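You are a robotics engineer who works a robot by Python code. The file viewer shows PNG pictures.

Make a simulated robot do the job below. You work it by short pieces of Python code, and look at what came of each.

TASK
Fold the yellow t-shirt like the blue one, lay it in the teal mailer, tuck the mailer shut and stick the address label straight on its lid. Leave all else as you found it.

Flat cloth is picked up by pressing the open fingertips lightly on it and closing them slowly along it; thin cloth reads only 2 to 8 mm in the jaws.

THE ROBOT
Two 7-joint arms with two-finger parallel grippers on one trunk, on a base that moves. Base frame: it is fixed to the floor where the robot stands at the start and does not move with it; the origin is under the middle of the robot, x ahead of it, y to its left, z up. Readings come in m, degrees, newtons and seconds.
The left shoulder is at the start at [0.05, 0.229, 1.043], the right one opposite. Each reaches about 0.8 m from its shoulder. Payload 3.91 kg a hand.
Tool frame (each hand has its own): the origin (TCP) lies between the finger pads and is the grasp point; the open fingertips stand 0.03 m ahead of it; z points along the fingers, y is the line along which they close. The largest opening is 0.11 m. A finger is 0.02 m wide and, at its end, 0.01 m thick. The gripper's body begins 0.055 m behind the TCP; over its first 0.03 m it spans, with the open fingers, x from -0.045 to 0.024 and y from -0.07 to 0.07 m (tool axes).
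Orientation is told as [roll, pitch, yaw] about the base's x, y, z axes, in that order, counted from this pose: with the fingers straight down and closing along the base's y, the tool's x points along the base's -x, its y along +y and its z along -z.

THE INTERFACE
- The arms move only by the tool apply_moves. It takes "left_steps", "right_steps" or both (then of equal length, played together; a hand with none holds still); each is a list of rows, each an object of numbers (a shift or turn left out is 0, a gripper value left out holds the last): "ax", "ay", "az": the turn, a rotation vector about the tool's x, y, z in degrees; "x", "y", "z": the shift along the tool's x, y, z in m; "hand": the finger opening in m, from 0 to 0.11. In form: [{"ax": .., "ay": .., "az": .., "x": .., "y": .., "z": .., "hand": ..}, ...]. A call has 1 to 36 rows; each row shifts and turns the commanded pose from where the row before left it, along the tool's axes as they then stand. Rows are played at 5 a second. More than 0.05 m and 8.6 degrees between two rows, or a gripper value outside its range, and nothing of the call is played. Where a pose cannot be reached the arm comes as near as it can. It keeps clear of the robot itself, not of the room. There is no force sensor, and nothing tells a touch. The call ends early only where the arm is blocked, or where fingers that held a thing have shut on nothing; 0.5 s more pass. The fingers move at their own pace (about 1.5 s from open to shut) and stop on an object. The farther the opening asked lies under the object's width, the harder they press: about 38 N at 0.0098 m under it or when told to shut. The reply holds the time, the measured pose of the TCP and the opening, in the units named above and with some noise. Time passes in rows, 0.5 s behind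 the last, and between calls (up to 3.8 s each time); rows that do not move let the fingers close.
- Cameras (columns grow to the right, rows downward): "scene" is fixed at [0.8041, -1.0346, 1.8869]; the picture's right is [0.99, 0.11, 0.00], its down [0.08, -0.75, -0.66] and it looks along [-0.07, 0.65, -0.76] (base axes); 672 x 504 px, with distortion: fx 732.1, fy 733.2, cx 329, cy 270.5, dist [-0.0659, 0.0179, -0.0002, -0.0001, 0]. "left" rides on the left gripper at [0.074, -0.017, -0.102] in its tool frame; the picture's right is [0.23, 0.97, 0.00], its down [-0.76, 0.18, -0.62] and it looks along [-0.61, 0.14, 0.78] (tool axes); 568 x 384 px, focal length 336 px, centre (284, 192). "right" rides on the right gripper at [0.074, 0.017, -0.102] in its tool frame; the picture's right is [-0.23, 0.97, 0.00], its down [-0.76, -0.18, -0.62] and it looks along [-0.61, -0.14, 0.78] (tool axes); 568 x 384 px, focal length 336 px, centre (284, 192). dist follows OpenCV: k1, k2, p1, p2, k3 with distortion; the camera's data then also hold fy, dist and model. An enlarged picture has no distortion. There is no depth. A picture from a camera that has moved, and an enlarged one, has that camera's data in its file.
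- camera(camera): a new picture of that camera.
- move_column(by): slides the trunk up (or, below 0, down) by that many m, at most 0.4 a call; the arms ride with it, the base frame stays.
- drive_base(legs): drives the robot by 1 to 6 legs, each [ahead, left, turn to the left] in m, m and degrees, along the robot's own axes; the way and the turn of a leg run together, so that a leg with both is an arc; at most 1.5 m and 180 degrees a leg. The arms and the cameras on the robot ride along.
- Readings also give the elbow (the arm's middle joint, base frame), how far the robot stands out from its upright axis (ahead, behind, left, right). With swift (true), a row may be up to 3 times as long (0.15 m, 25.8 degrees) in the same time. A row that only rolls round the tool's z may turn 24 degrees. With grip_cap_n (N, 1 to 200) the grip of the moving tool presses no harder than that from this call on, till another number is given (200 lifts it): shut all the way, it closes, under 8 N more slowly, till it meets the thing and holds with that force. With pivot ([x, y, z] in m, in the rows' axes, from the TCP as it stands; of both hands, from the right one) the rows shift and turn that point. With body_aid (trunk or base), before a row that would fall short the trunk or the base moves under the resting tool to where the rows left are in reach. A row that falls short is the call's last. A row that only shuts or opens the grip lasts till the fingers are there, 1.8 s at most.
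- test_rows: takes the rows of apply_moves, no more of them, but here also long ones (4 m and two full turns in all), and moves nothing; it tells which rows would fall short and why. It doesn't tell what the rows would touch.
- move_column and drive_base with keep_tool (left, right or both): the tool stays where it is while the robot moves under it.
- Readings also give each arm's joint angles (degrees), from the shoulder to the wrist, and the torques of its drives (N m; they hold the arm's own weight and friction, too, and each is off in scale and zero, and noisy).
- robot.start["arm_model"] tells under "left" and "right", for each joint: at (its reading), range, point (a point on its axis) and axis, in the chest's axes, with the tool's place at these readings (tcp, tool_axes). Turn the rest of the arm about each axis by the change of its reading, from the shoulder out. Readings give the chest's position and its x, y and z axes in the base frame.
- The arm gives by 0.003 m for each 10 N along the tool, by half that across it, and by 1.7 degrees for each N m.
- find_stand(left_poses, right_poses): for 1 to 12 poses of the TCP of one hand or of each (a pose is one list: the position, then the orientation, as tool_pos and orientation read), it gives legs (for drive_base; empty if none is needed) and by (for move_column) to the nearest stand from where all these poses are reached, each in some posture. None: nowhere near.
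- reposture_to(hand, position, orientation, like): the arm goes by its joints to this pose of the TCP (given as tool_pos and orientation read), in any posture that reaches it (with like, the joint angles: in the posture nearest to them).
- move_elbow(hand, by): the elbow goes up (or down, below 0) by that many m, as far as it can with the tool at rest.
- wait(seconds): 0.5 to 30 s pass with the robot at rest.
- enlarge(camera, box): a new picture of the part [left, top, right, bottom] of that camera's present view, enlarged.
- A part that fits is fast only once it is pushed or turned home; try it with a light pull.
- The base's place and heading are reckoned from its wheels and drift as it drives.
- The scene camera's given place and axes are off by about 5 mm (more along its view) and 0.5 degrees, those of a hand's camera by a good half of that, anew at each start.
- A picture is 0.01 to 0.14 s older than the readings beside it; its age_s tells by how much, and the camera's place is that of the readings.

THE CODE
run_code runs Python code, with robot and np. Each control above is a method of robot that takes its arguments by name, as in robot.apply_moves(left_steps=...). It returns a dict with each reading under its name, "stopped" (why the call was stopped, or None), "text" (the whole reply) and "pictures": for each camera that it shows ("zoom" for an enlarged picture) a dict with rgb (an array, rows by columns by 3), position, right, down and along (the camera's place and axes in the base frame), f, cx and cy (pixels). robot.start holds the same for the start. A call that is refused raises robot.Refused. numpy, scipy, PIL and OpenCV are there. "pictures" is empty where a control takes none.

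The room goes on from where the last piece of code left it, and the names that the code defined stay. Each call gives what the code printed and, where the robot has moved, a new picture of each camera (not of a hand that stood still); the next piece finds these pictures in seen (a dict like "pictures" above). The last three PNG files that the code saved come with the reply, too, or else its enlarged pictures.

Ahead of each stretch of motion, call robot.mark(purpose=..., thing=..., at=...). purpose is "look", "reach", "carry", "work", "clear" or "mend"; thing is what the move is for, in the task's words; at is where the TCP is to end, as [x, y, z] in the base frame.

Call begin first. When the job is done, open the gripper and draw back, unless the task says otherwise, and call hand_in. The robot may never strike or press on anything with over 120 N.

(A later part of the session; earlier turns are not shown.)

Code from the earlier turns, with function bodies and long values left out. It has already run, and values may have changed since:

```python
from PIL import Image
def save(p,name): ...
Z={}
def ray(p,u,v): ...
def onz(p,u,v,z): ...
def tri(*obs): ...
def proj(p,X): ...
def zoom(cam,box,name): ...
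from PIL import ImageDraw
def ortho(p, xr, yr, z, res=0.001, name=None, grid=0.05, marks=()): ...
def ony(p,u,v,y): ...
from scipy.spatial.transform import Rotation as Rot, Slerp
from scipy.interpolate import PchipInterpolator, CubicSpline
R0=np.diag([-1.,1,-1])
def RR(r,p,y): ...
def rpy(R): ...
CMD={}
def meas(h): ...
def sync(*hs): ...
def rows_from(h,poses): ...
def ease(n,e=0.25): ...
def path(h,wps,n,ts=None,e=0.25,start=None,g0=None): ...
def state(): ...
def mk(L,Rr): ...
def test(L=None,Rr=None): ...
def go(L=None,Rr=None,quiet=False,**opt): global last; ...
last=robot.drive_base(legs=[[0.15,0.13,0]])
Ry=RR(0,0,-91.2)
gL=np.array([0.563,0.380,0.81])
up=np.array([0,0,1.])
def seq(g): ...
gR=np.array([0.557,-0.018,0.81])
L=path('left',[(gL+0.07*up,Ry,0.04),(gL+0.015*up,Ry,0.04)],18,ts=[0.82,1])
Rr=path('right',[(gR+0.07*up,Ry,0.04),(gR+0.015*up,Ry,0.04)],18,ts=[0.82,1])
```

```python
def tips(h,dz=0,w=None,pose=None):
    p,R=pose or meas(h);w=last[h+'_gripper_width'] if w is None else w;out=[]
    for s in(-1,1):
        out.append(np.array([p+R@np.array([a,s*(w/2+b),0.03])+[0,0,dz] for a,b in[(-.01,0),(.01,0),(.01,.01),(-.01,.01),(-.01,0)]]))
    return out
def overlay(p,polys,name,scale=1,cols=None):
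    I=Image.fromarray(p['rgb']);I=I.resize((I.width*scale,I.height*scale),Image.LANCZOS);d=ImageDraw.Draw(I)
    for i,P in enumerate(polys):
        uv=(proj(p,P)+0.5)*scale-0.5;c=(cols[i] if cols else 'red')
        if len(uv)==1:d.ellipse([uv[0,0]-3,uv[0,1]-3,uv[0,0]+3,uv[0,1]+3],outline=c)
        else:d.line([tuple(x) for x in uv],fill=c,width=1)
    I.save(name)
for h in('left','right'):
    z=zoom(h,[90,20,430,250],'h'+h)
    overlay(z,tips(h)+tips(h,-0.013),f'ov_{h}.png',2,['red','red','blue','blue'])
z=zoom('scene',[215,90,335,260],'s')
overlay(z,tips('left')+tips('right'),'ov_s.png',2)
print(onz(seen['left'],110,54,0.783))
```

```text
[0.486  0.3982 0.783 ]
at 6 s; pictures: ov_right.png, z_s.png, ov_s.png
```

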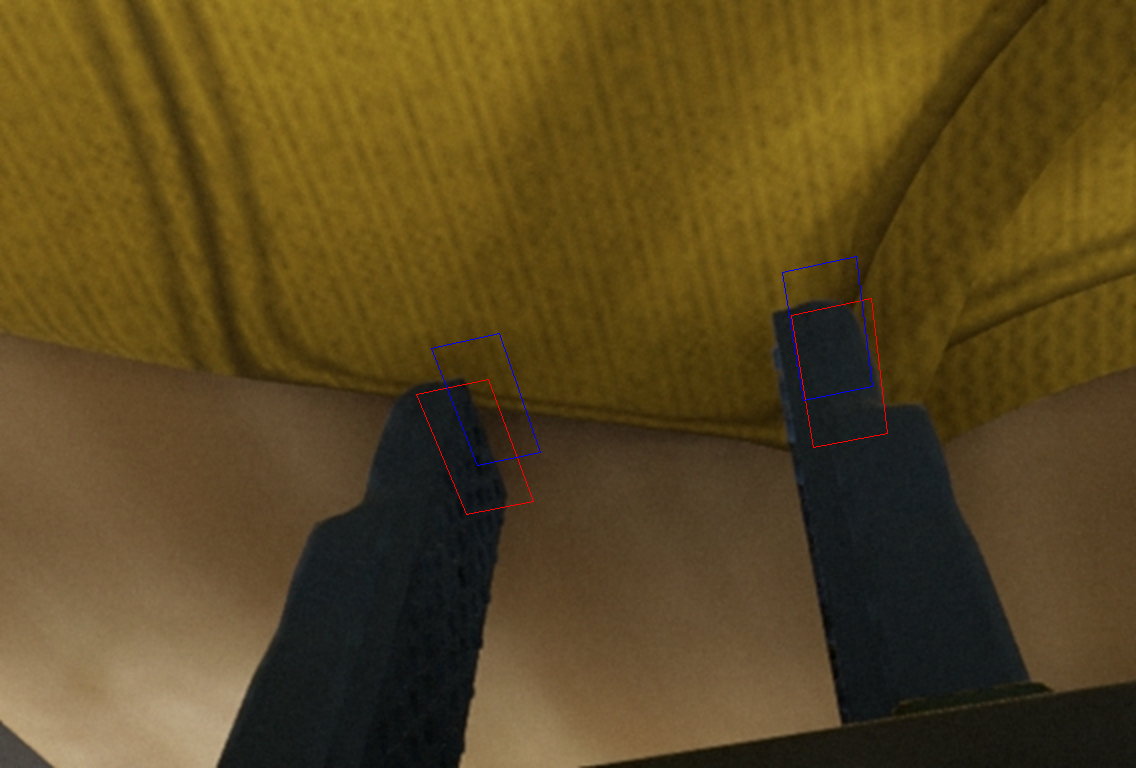

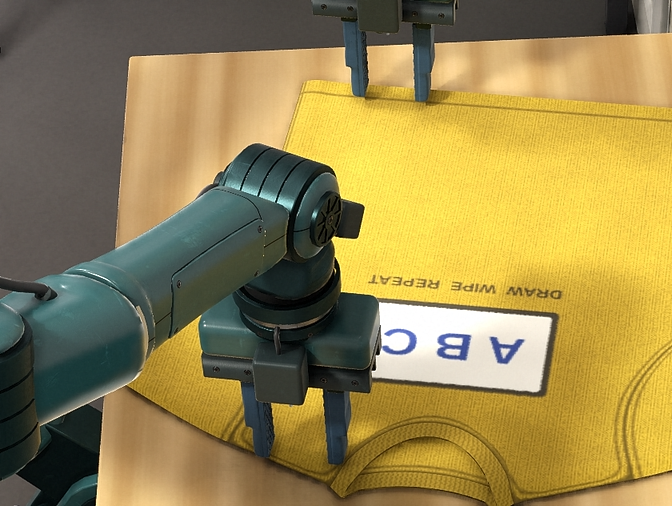

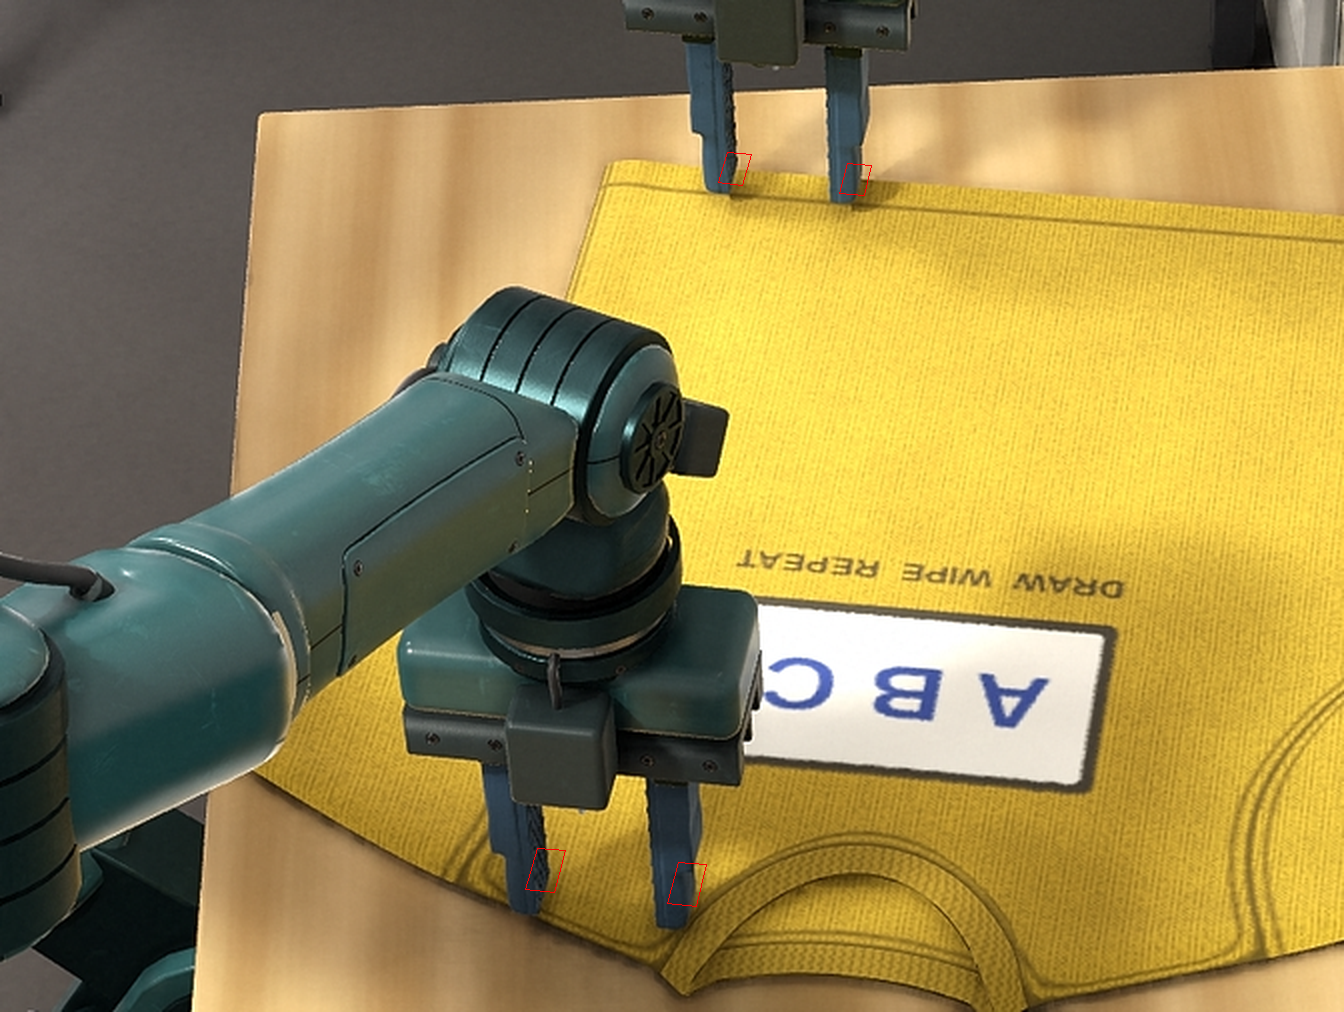

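```python
gL=np.array([0.566,0.380,0.809]);gR=np.array([0.560,-0.008,0.809])
L=path('left',[(gL+0.007*up,Ry,None),(gL,Ry,None)],5,ts=[0.5,1]);Rr=path('right',[(gR+0.007*up,Ry,None),(gR,Ry,None)],5,ts=[0.5,1])
go(L,Rr);
```

```text
left [0.5657 0.3809 0.8143] [0.2, 0.0, -91.2] w 0.0398 err mm [-0.3  0.9  5.3] deg 0.2
   q [98.0, 57.4, -107.3, 113.1, 89.7, -78.5, -36.0] tq [7.64, -1.27, 3.26, 1.6, 0.1, 0.48, 0.08] elb [0.382, 0.611, 1.063]
right [ 0.5604 -0.0079  0.8148] [0.3, 0.2, -91.2] w 0.0398 err mm [0.4 0.1 5.8] deg 0.4
   q [104.2, 37.3, -114.6, 111.9, -85.2, 71.0, -17.5] tq [6.43, -2.15, 2.82, 0.09, -0.27, -0.73, -0.11] elb [0.45, -0.2709, 1.099]
t 7.2 base [0.1481, 0.1296, -0.3] chest [0.1477, 0.1315, 1.0435] stopped None
at 7 s; pictures: scene, right, left
```

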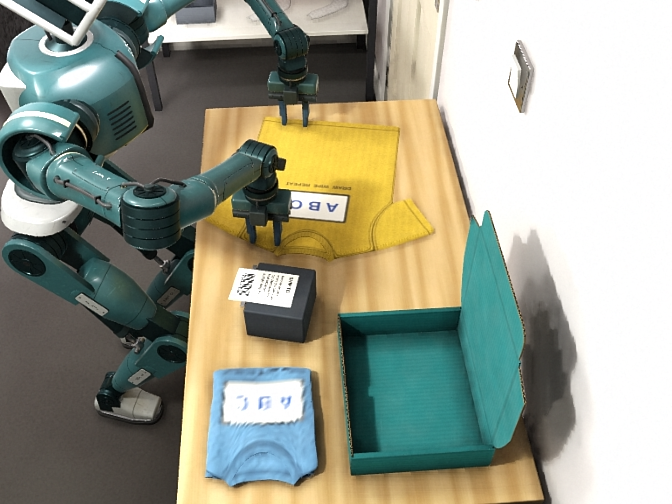

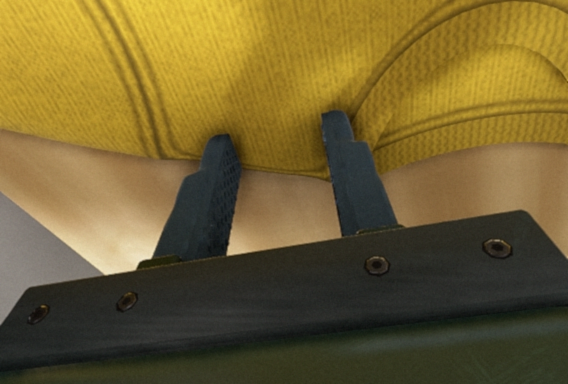

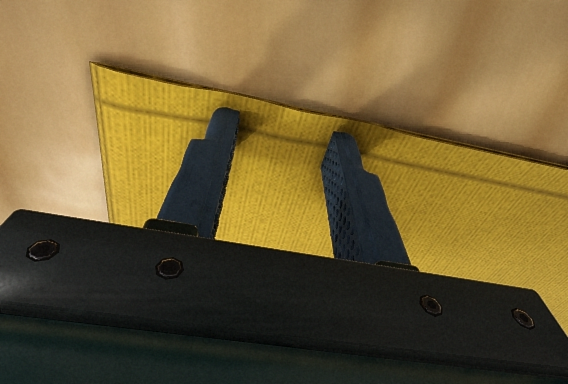

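```python
gL[2]=0.8122;gR[2]=0.8127
ws=[0.036,0.031,0.026,0.021,0.016,0.011,0.006,0.0,0.0,0.0]
L=[(gL,Ry,w) for w in ws]+[(gL+up*d,Ry,0) for d in(0.006,0.018,0.032,0.04)]
Rr=[(gR,Ry,w) for w in ws]+[(gR+up*d,Ry,0) for d in(0.006,0.018,0.032,0.04)]
robot.mark(purpose='work',thing='yellow t-shirt',at=list(gL+0.04*up))
go(L,Rr);
zoom('left',[120,20,440,240],'a');zoom('right',[120,20,440,240],'b2');zoom('scene',[185,90,445,285],'s');
```

```text
left [0.5658 0.3802 0.8524] [-0.1, 0.2, -91.4] w 0.0037 err mm [-0.2  0.2  0.2] deg 0.3
   q [101.5, 57.9, -104.0, 113.8, 93.8, -83.8, -36.3] tq [11.74, -0.09, 5.74, 1.59, 0.02, -0.04, 0.18] elb [0.3788, 0.613, 1.0739]
right [ 0.5598 -0.0075  0.8531] [0.1, 0.0, -91.4] w 0.0031 err mm [-0.2  0.5  0.4] deg 0.2
   q [107.9, 38.2, -111.4, 112.6, -80.7, 75.6, -18.2] tq [11.09, -1.68, 6.3, -0.41, -0.03, -0.06, -0.1] elb [0.443, -0.2748, 1.1149]
t 16.6 base [0.1481, 0.1296, -0.3] chest [0.1492, 0.1316, 1.0429] stopped None
at 17 s; pictures: scene, right, left, z_a.png, z_b2.png, z_s.png
```

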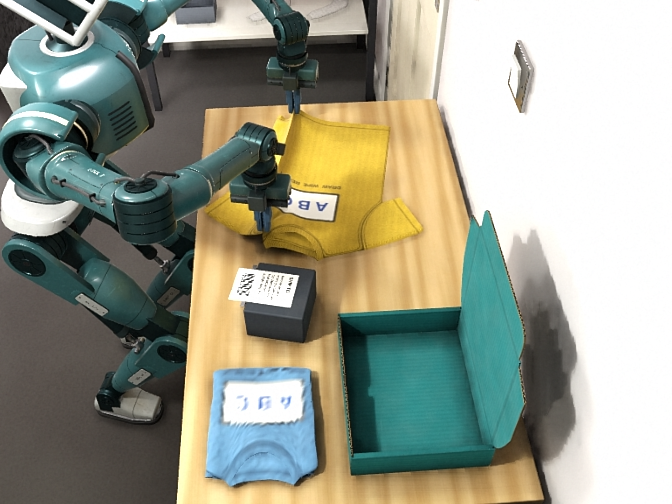

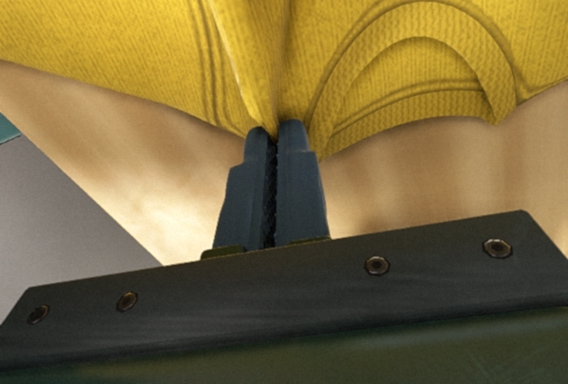

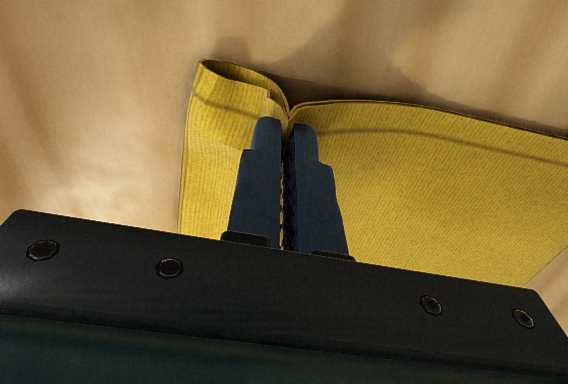

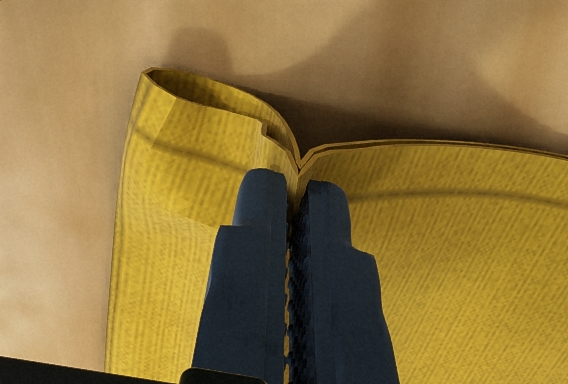

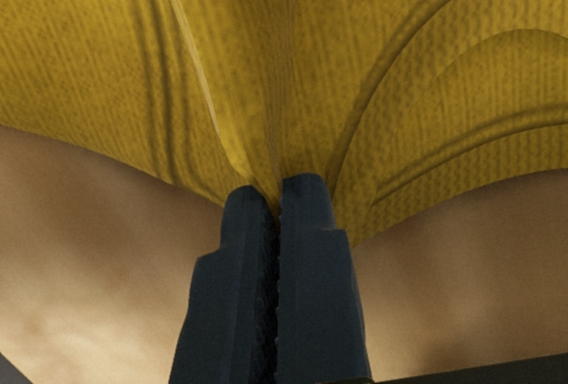

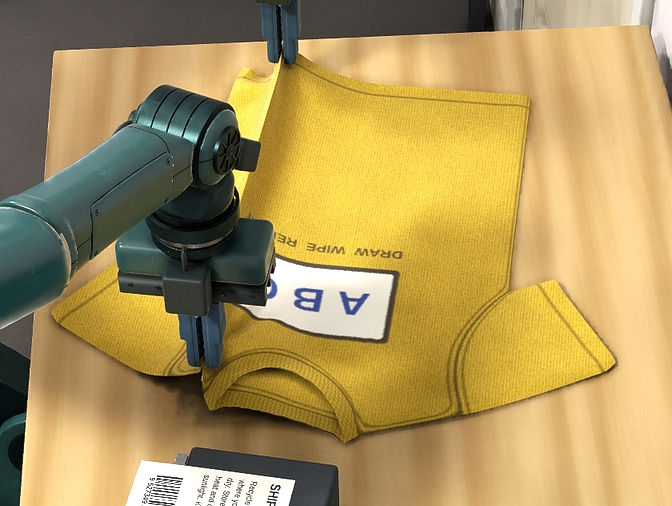

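```python
def both(offs,n,ts=None,e=0.25,R=None,g=None):
    return (path('left',[(gL+np.array(o),R,g) for o in offs],n,ts,e),path('right',[(gR+np.array(o),R,g) for o in offs],n,ts,e))
L,Rr=both([[0.0,0,0.15],[-0.04,0,0.29],[-0.125,0,0.375]],20)
robot.mark(purpose='work',thing='yellow t-shirt',at=list(L[-1][0]))
go(L,Rr);
zoom('scene',[120,0,400,260],'s');
```

```text
left [0.441  0.38   1.1871] [-0.1, 0.3, -91.0] w 0.0037 err mm [ 0.   0.  -0.1] deg 0.4
   q [159.5, 51.2, -110.2, 102.6, 140.1, -115.3, -35.7] tq [6.49, -3.76, 3.86, -1.95, 0.07, 0.13, 0.04] elb [0.2798, 0.59, 1.236]
right [ 0.4354 -0.0079  1.1876] [0.0, -0.2, -91.2] w 0.0031 err mm [ 0.4  0.1 -0.1] deg 0.2
   q [144.1, 36.9, -89.2, 100.8, -38.5, 111.5, -14.2] tq [7.09, -2.39, 4.14, -3.35, -0.05, -0.08, -0.14] elb [0.3512, -0.2679, 1.2539]
t 21.4 base [0.1482, 0.1296, -0.3] chest [0.1492, 0.1315, 1.0426] stopped None
at 22 s; pictures: scene, right, left, z_s.png
```

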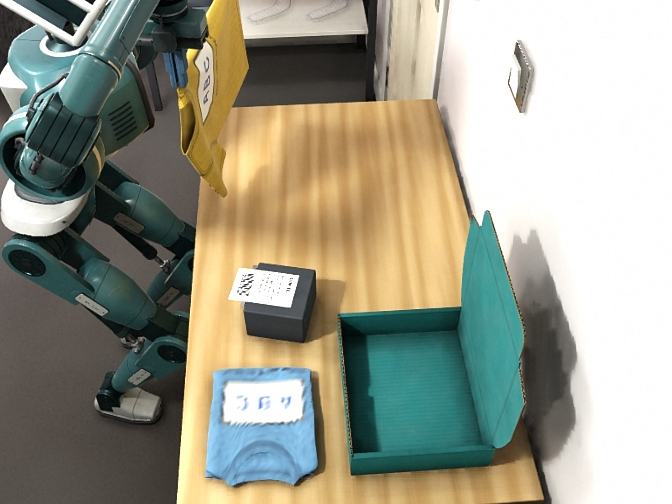

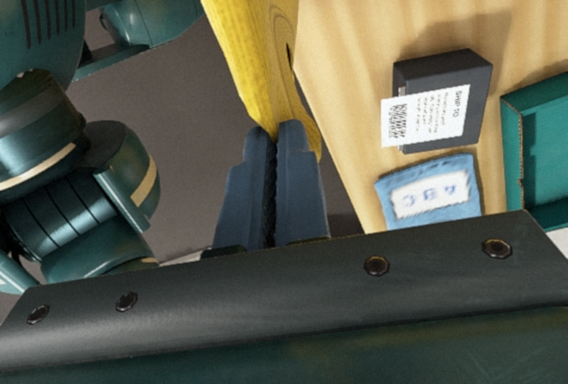

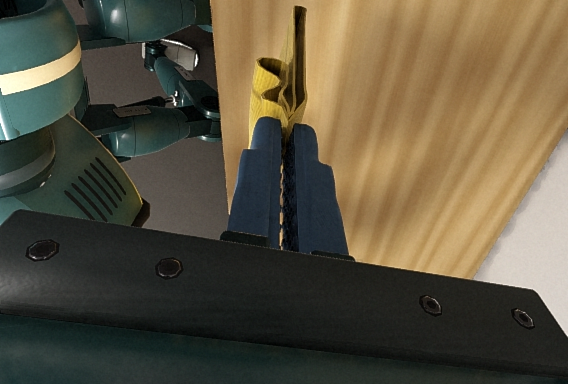

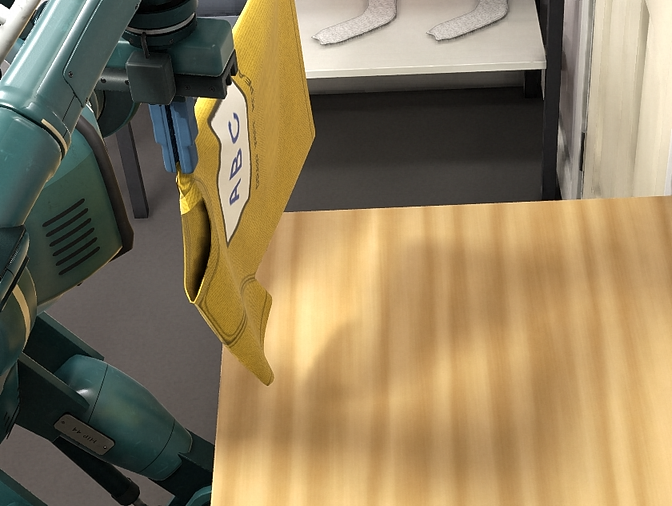

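```python
print([ony(Z['s'],270,385,y) for y in(0.05,0.06,0.07)], 'hem corner',ony(Z['s'],315,135,0.39))
offs=[[-0.115,0,0.335],[-0.065,0,0.285],[0.03,0,0.195],[0.13,0,0.095],[0.19,0,0.035],[0.218,0,0.010]]
L,Rr=both(offs,26,e=0.2)
test(L,Rr)
```

```text
[array([0.4625, 0.05  , 0.8347]), array([0.4593, 0.06  , 0.825 ]), array([0.4562, 0.07  , 0.8153])] hem corner [0.456  0.39   0.9242]
left_steps 26 max step 0.024 0.0
right_steps 26 max step 0.024 0.0
every row is in reach
at 22 s; pictures: scene
```

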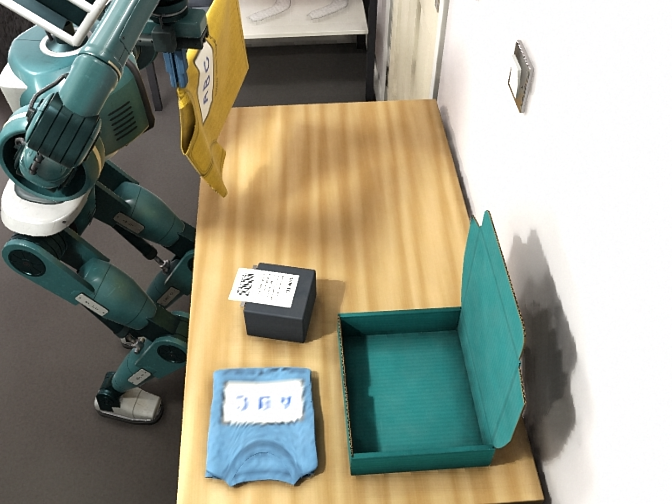

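```python
offs=[[-0.152,0,0.347],[-0.142,0,0.326],[-0.09,0,0.30],[0.0,0,0.215],[0.06,0,0.155]]
L,Rr=both(offs,18,ts=[0.18,0.32,0.52,0.82,1],e=0.15)
test(L,Rr)
robot.mark(purpose='work',thing='yellow t-shirt',at=list(gL+[0.218,0,0.01]))
go(L,Rr);
zoom('scene',[170,60,430,280],'s');
```

```text
left_steps 18 max step 0.0293 0.0
right_steps 18 max step 0.0293 0.0
every row is in reach
left [0.6262 0.3804 0.9666] [0.1, 0.2, -91.1] w 0.0037 err mm [ 0.2  0.4 -0.6] deg 0.2
   q [125.4, 45.7, -118.6, 95.1, 113.4, -86.5, -48.4] tq [13.5, -1.82, 5.51, -0.34, -0.01, 0.01, 0.11] elb [0.3932, 0.5701, 1.168]
right [ 0.6206 -0.0075  0.9668] [0.1, -0.1, -91.3] w 0.0031 err mm [ 0.6  0.5 -0.9] deg 0.2
   q [116.1, 33.0, -104.9, 93.8, -68.5, 88.6, -31.1] tq [12.56, -0.95, 6.51, -1.17, -0.05, -0.09, -0.09] elb [0.444, -0.2512, 1.1569]
t 26.1 base [0.1481, 0.1296, -0.3] chest [0.1492, 0.1316, 1.0425] stopped None
at 27 s; pictures: scene, right, left, z_s.png
```

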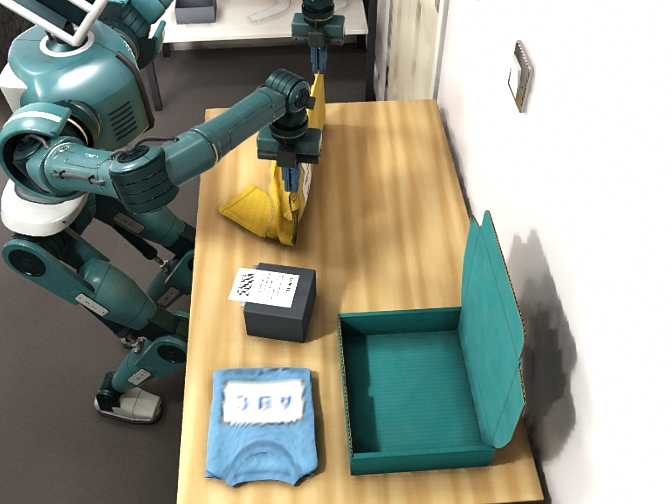

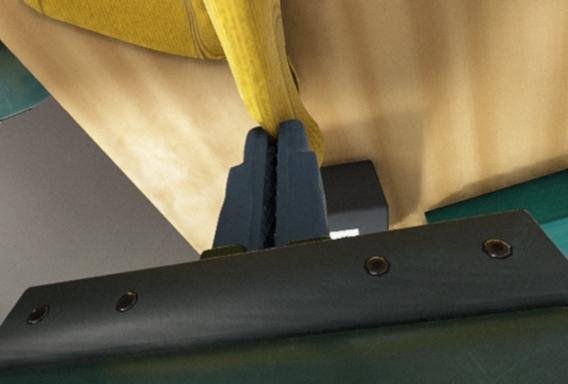

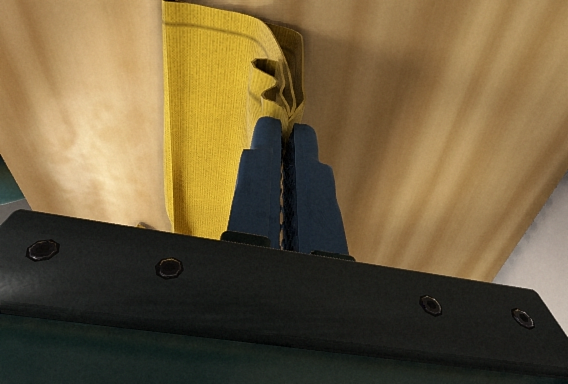

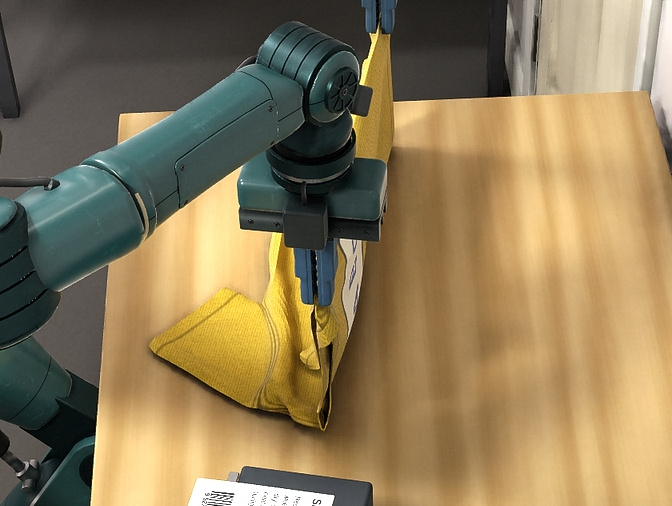

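```python
print('tip',onz(Z['s'],150,346,0.785),'hem corner',onz(seen['left'],162,2,0.784))
zoom('scene',[250,170,330,250],'a');zoom('left',[150,0,350,140],'b2');
```

```text
tip [0.4411 0.06   0.785 ] hem corner [0.5311 0.3914 0.784 ]
at 27 s; pictures: z_a.png, z_b2.png
```

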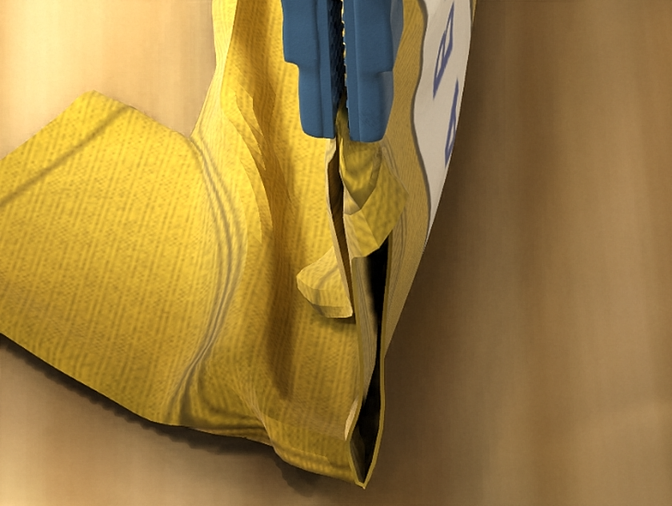

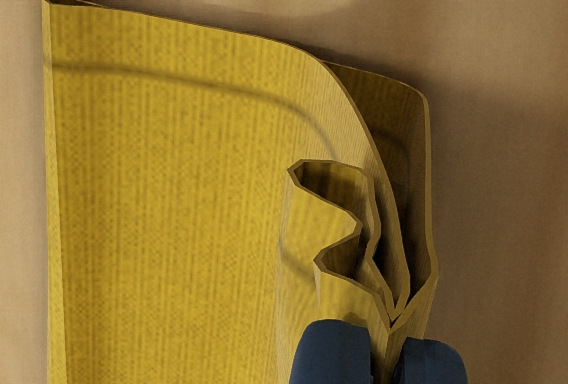

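```python
offs=[[0.13,0,0.09],[0.185,0,0.038],[0.212,0,0.013]]
L,Rr=both(offs,14,e=0.25)
go(L,Rr);
zoom('scene',[200,70,430,280],'s');zoom('left',[100,0,400,200],'b2');
```

```text
left [0.7775 0.3809 0.8249] [0.1, -0.1, -91.1] w 0.0037 err mm [-0.5  0.9 -0.3] deg 0.2
   q [96.9, 22.3, -116.3, 45.2, 111.6, -78.0, -71.8] tq [17.62, -0.03, 4.01, -0.7, -0.07, -0.01, 0.08] elb [0.4931, 0.461, 1.0691]
right [ 0.7721 -0.0071  0.8258] [0.0, 0.1, -91.4] w 0.0031 err mm [0.1 0.9 0.1] deg 0.2
   q [93.7, 11.4, -107.6, 43.6, -75.1, 81.2, -58.3] tq [16.07, 0.1, 4.14, -0.92, -0.21, -0.24, -0.09] elb [0.506, -0.1409, 1.057]
t 29.9 base [0.1481, 0.1296, -0.3] chest [0.1491, 0.1316, 1.0426] stopped None
at 30 s; pictures: scene, right, left, z_s.png, z_b2.png
```

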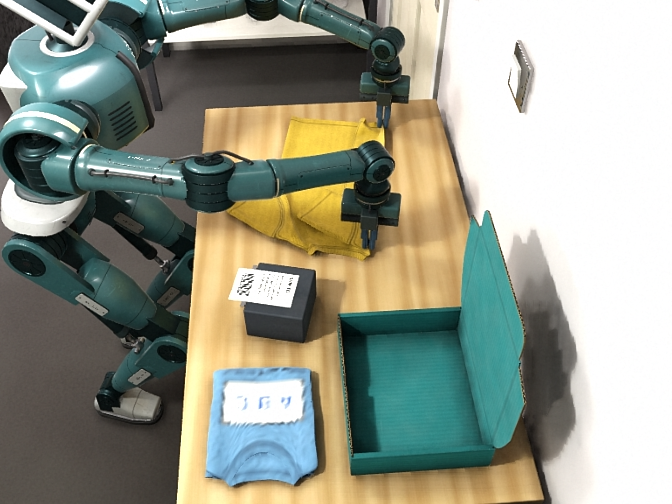

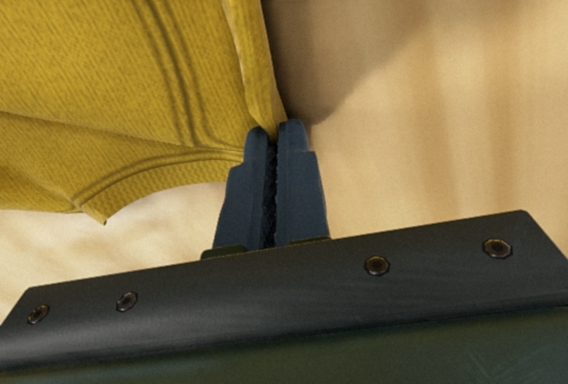

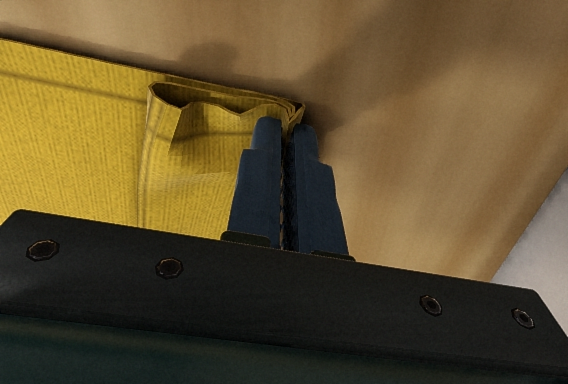

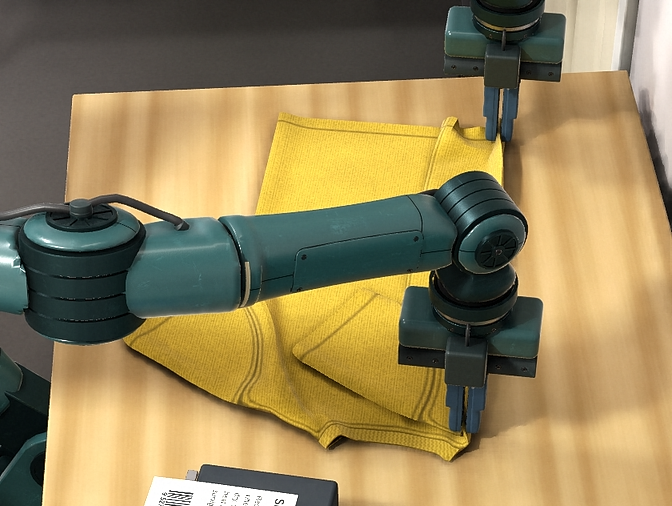

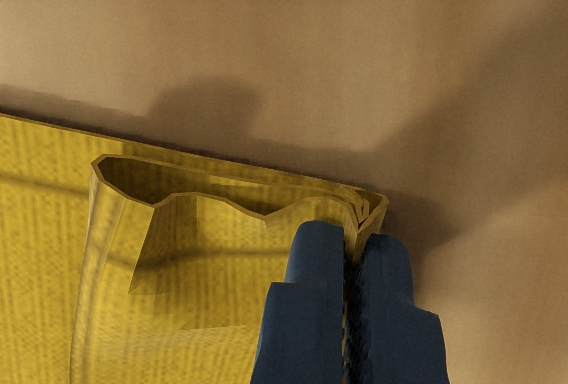

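```python
print('tip',onz(Z['s'],125,343,0.785),'hem corner',onz(Z['s'],279,113,0.784))
pL,pR=CMD['left'][0].copy(),CMD['right'][0].copy()
hL=np.array([0.548,0.382,0.85]);hR=np.array([0.468,0.072,0.85])
def rel(p,n=3,w=0.024): return [(p,Ry,0.014),(p+0.003*up,Ry,w),(p+0.012*up,Ry,w)]
L=rel(pL);Rr=rel(pR)
L+=path('left',[(pL+[-0.005,0,0.05],None,0.03),(pL+[-0.09,0,0.085],None,None),(hL+[0.02,0,0.03],None,None),(hL,None,0.032)],15,start=L[-1][:2],g0=0.024,ts=[0.2,0.45,0.85,1])
Rr+=path('right',[(pR+[-0.005,0,0.05],None,0.03),(pR+[-0.11,0.02,0.085],None,None),(hR+[0.02,0,0.03],None,None),(hR,None,0.032)],15,start=Rr[-1][:2],g0=0.024,ts=[0.2,0.45,0.85,1])
robot.mark(purpose='reach',thing='yellow t-shirt',at=list(hL))
go(L,Rr);
z=zoom('scene',[200,80,430,280],'s');ortho(z,(0.40,0.88),(-0.1,0.45),0.787,0.0006,'o1.png');
```

```text
tip [0.4607 0.056  0.785 ] hem corner [0.5486 0.4028 0.784 ]
left [0.5479 0.3825 0.8498] [0.0, 0.3, -91.1] w 0.0306 err mm [-0.1  0.5 -0.2] deg 0.3
   q [116.8, 57.0, -122.9, 118.0, 98.1, -75.0, -35.2] tq [11.45, -2.05, 5.48, 0.81, 0.11, -0.05, 0.01] elb [0.3689, 0.611, 1.116]
right [0.4676 0.0733 0.8505] [0.0, 0.0, -91.3] w 0.0309 err mm [-0.4  1.3  0.5] deg 0.1
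   q [110.6, 24.8, -110.4, 124.7, -80.5, 70.3, 6.1] tq [9.49, 0.04, 5.51, -0.45, -0.08, -0.16, -0.16] elb [0.4721, -0.211, 1.138]
t 34.4 base [0.1481, 0.1296, -0.3] chest [0.1491, 0.1316, 1.0428] stopped None
at 34 s; pictures: scene, right, left, z_s.png, o1.png
```

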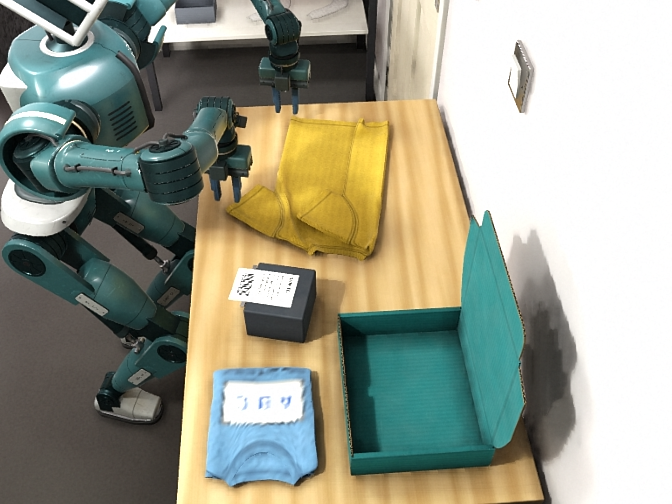

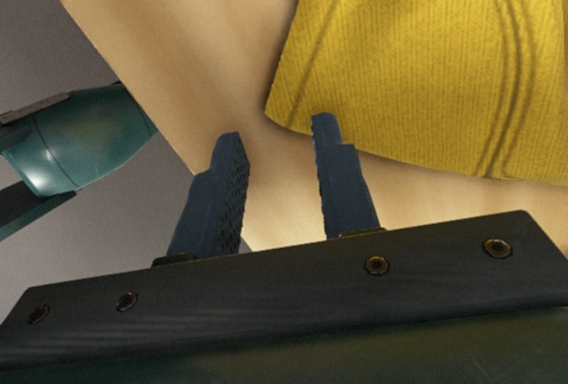

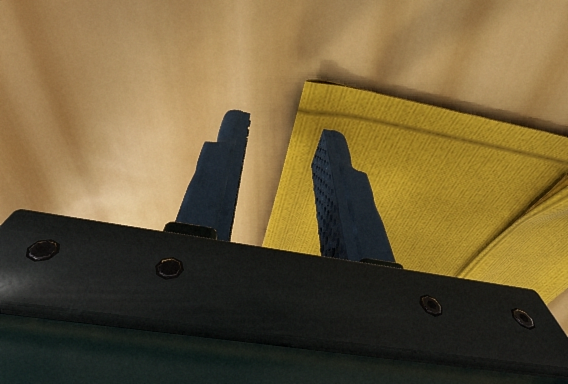

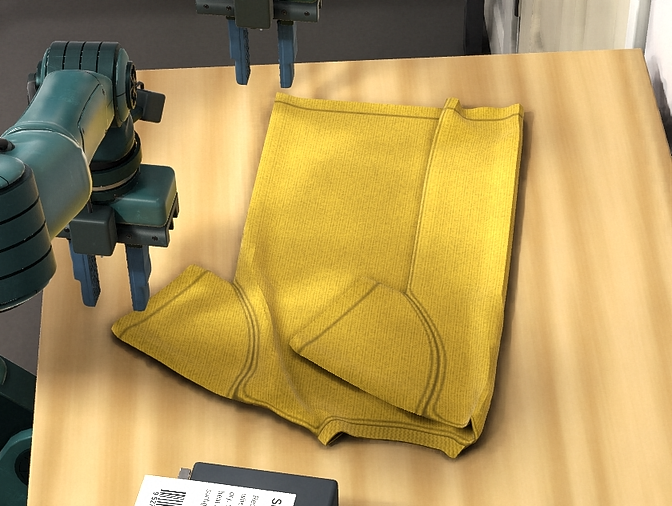

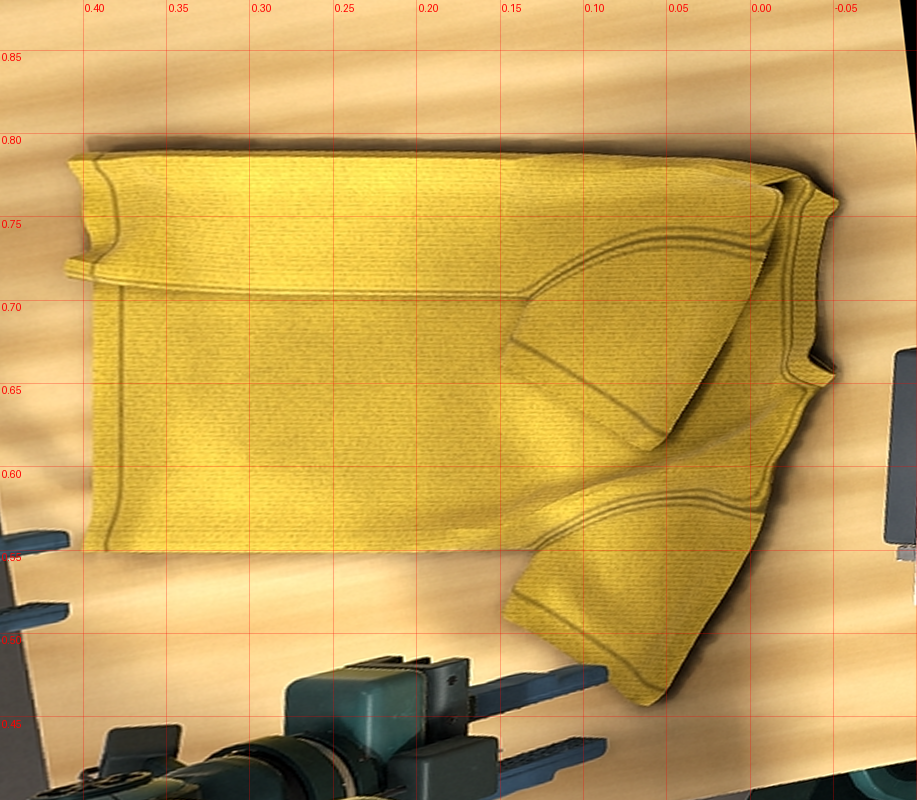

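```python
print('L corner',onz(seen['left'],305,81,0.787),onz(seen['left'],264,244,0.787),'R tip',onz(seen['right'],265,113,0.787))
gL=np.array([0.568,0.382,0.8122]);gR=np.array([0.484,0.074,0.8127])
L=path('left',[(gL+0.012*up,Ry,0.03),(gL,Ry,0.03)],7,ts=[0.7,1]);Rr=path('right',[(gR+0.012*up,Ry,0.03),(gR,Ry,0.03)],7,ts=[0.7,1])
robot.mark(purpose='reach',thing='yellow t-shirt',at=list(gL))
go(L,Rr);
```

```text
L corner [0.5549 0.3992 0.787 ] [0.5552 0.2797 0.787 ] R tip [0.457  0.0747 0.787 ]
left [0.5677 0.3828 0.8145] [0.2, 0.3, -91.1] w 0.0306 err mm [-0.3  0.8  2.3] deg 0.4
   q [110.9, 54.0, -123.5, 113.0, 94.9, -70.6, -36.4] tq [10.27, -1.14, 4.4, 1.62, 0.02, 0.25, 0.07] elb [0.387, 0.6009, 1.1031]
right [0.4844 0.0754 0.8148] [0.1, 0.1, -91.4] w 0.0282 err mm [0.4 1.4 2.1] deg 0.2
   q [106.0, 23.4, -113.7, 120.8, -85.7, 67.8, 4.8] tq [9.42, -0.39, 4.67, 0.34, 0.01, -0.22, -0.1] elb [0.4809, -0.2039, 1.1162]
t 36.2 base [0.1481, 0.1296, -0.3] chest [0.1485, 0.1316, 1.043] stopped None
at 36 s; pictures: scene, right, left
```

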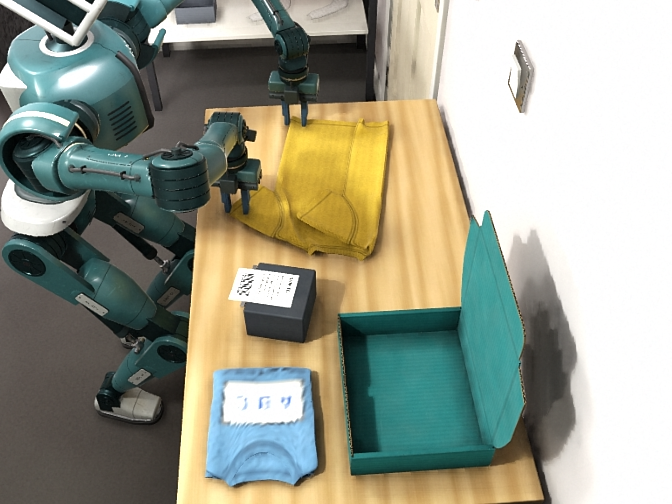

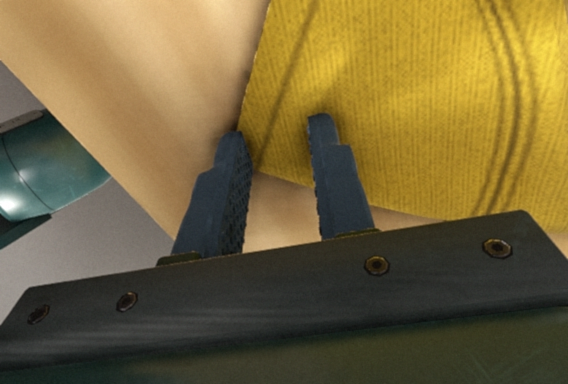

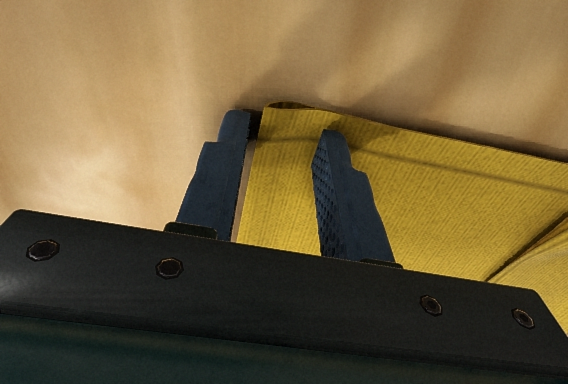

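```python
ws=[0.026,0.021,0.016,0.011,0.006,0.0,0.0]
xf=0.620
def arc(g,xf,x_end,H,h_end,th,y_end=None):
    y_end=g[1] if y_end is None else y_end
    out=[]
    for t in th:
        c=np.cos(np.radians(t));s=np.sin(np.radians(t))
        x=xf-(xf-g[0])*c if c>0 else xf-(x_end-xf)*c
        out.append((np.array([x,g[1]+(y_end-g[1])*t/180,g[2]+H*s+(h_end+0.002)*t/180]),Ry,0))
    return out
th=[6,16,28,42,56,70]
L=[(gL,Ry,w) for w in ws]+arc(gL,xf,0.672,0.048,0.012,th)
Rr=[(gR,Ry,min(w,0.024)) for w in ws]+arc(gR,xf,0.742,0.110,0.016,th)
robot.mark(purpose='work',thing='yellow t-shirt',at=[0.672,0.382,0.826])
go(L,Rr);
z=zoom('scene',[200,80,430,280],'s');
```

```text
left [0.6021 0.3828 0.863 ] [0.1, 0.1, -91.2] w 0.0027 err mm [-0.1  0.8  0.3] deg 0.1
   q [114.8, 50.8, -120.3, 105.1, 102.4, -76.0, -42.4] tq [12.92, -1.45, 5.34, 0.94, -0.13, 0.08, 0.13] elb [0.3952, 0.589, 1.1209]
right [0.5729 0.0746 0.9233] [0.0, 0.1, -91.3] w 0.0027 err mm [-0.6  0.6  0.2] deg 0.1
   q [113.1, 23.7, -104.9, 101.3, -70.1, 81.1, -15.6] tq [12.38, -0.38, 6.04, -1.2, -0.16, -0.23, -0.08] elb [0.4689, -0.2047, 1.1521]
t 49.8 base [0.1481, 0.1296, -0.3] chest [0.1492, 0.1316, 1.0427] stopped None
at 50 s; pictures: scene, right, left, z_s.png
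```

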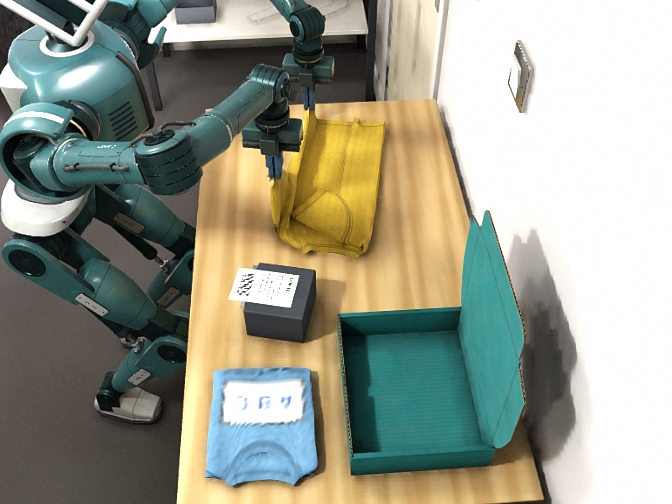

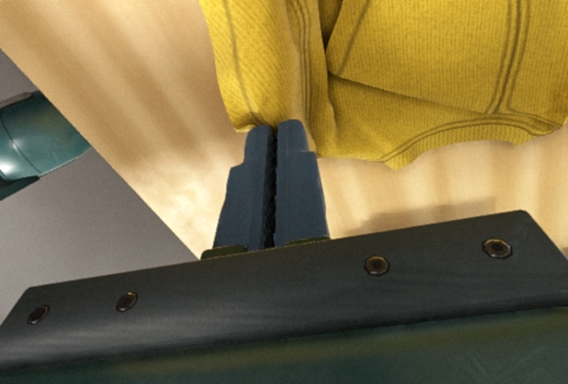

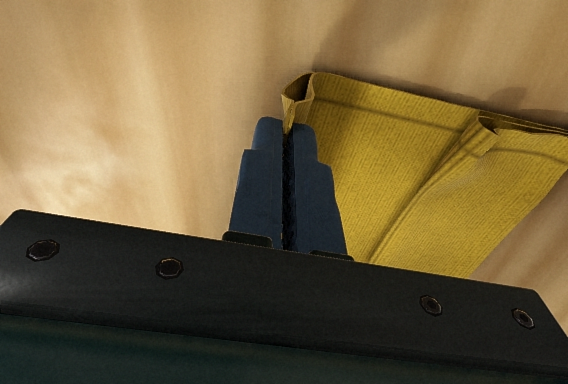

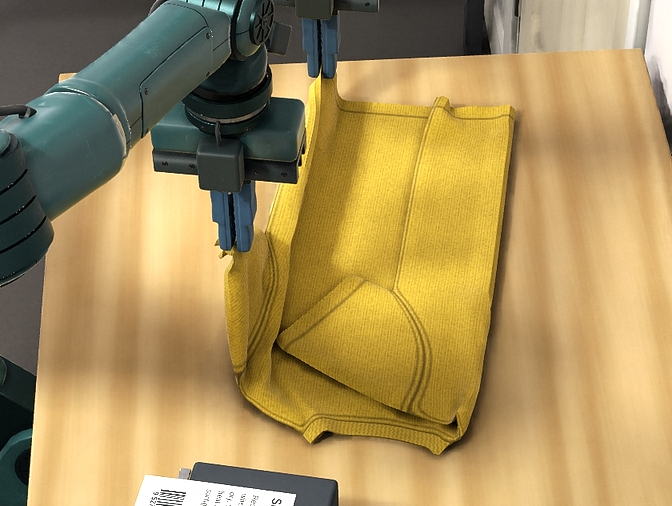

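```python
print('far edge',onz(Z['s'],514,108,0.79),onz(Z['s'],497,250,0.79),onz(Z['s'],470,418,0.79))
L=path('left',[([0.618,0.382,0.866],Ry,None),([0.642,0.382,0.855],Ry,None),([0.662,0.382,0.829],Ry,None)],12,ts=[0.3,0.62,1],e=0.2)
Rr=path('right',[([0.622,0.074,0.928],Ry,None),([0.688,0.073,0.897],Ry,None),([0.732,0.072,0.836],Ry,None)],12,ts=[0.3,0.62,1],e=0.2)
go(L,Rr);
z=zoom('scene',[240,80,430,280],'s');ortho(z,(0.52,0.88),(-0.1,0.45),0.79,0.0006,'o1.png');
```

```text
far edge [0.7796 0.3978 0.79  ] [0.7772 0.1941 0.79  ] [ 0.7691 -0.0111  0.79  ]
left [0.6615 0.3833 0.8286] [0.1, 0.0, -91.2] w 0.0027 err mm [-0.5  1.3 -0.4] deg 0.1
   q [107.3, 42.8, -120.0, 89.1, 103.5, -72.5, -50.1] tq [14.85, -1.16, 5.96, 0.82, -0.07, 0.09, 0.14] elb [0.4319, 0.5581, 1.1039]
right [0.7323 0.0732 0.8361] [0.0, 0.2, -91.3] w 0.0027 err mm [0.3 1.2 0.1] deg 0.2
   q [96.4, 7.9, -107.4, 54.8, -75.0, 80.3, -44.1] tq [15.09, 0.13, 5.17, -0.76, -0.17, -0.26, -0.1] elb [0.5069, -0.122, 1.0711]
t 53.2 base [0.1481, 0.1296, -0.3] chest [0.1494, 0.1316, 1.0423] stopped None
at 53 s; pictures: scene, right, left, z_s.png, o1.png
```

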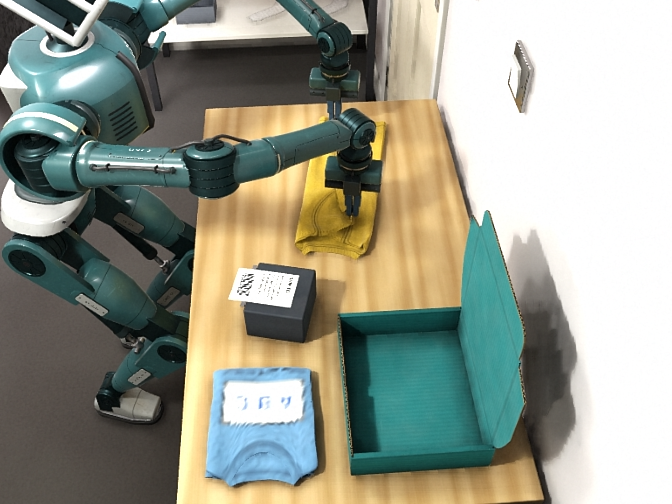

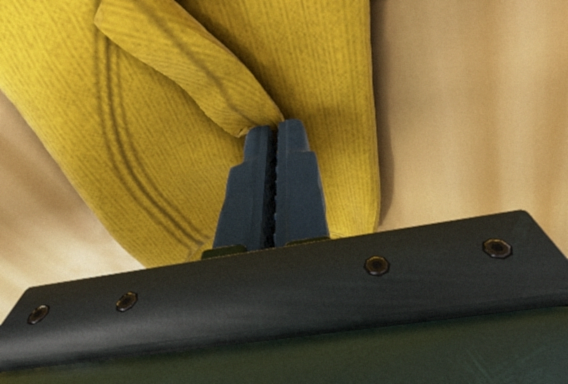

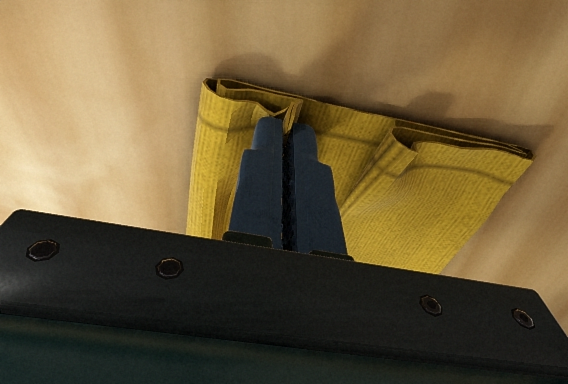

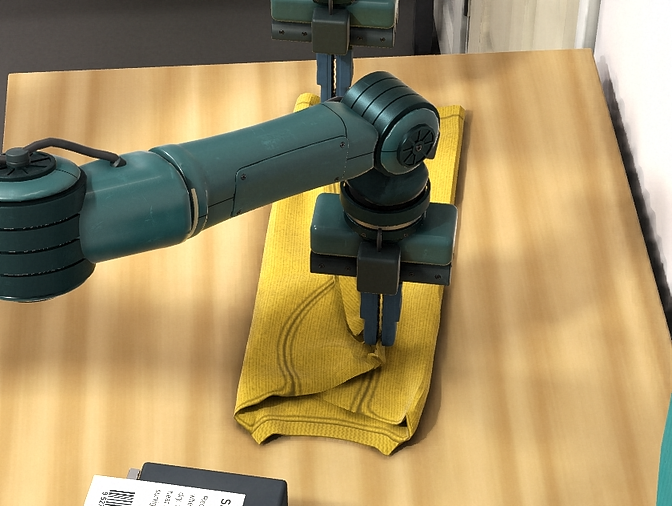

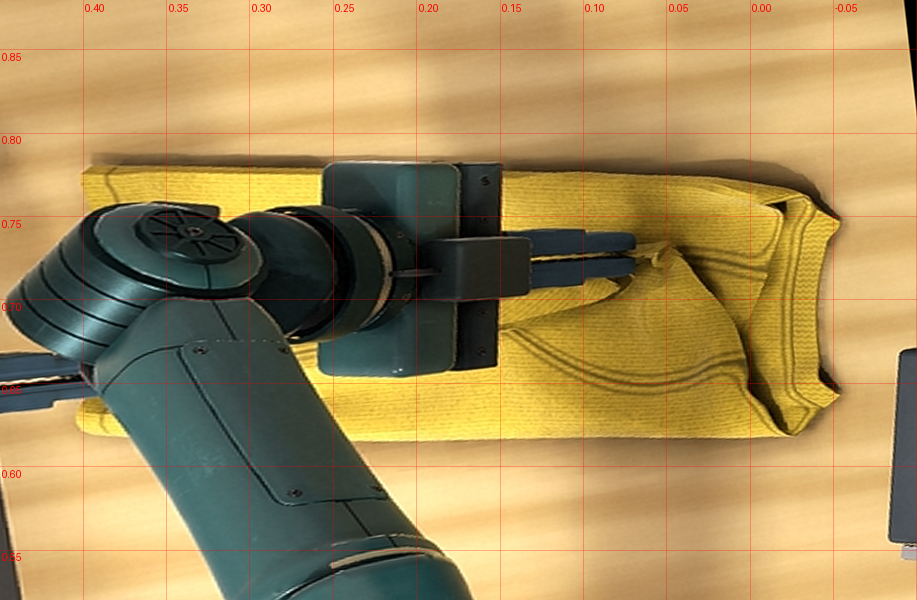

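```python
pL=np.array([0.650,0.382,0.826]);pR=np.array([0.718,0.072,0.832])
L=path('left',[(pL,Ry,None)],3);Rr=path('right',[(pR,Ry,None)],3)
L+=[(pL+[0.005,0,0],Ry,0.014),(pL+[0.012,0,0.001],Ry,0.028),(pL+[0.016,0,0.002],Ry,0.036)]
Rr+=[(pR+[0.005,0,0],Ry,0.014),(pR+[0.012,0,0.001],Ry,0.028),(pR+[0.016,0,0.002],Ry,0.036)]
robot.mark(purpose='clear',thing='yellow t-shirt',at=list(pL+[0.016,0,0.002]))
go(L,Rr);
z=zoom('scene',[240,80,430,280],'s');ortho(z,(0.52,0.88),(-0.1,0.45),0.79,0.0006,'o1.png');
```

```text
left [0.666  0.3829 0.8279] [0.2, 0.0, -91.3] w 0.0357 err mm [ 0.   0.9 -0.1] deg 0.2
   q [106.5, 42.3, -119.3, 87.9, 103.3, -72.7, -50.6] tq [14.1, -1.37, 5.73, -0.01, 0.01, 0.07, 0.04] elb [0.4342, 0.5559, 1.102]
right [0.7337 0.0726 0.8341] [0.2, 0.2, -91.0] w 0.0357 err mm [-0.3  0.6  0.1] deg 0.3
   q [96.6, 7.5, -108.6, 54.2, -74.1, 79.5, -44.9] tq [14.93, -0.99, 5.21, -1.26, -0.07, -0.18, -0.17] elb [0.507, -0.1204, 1.0718]
t 54.8 base [0.1481, 0.1296, -0.3] chest [0.1493, 0.1315, 1.0432] stopped None
at 55 s; pictures: scene, right, left, z_s.png, o1.png
```

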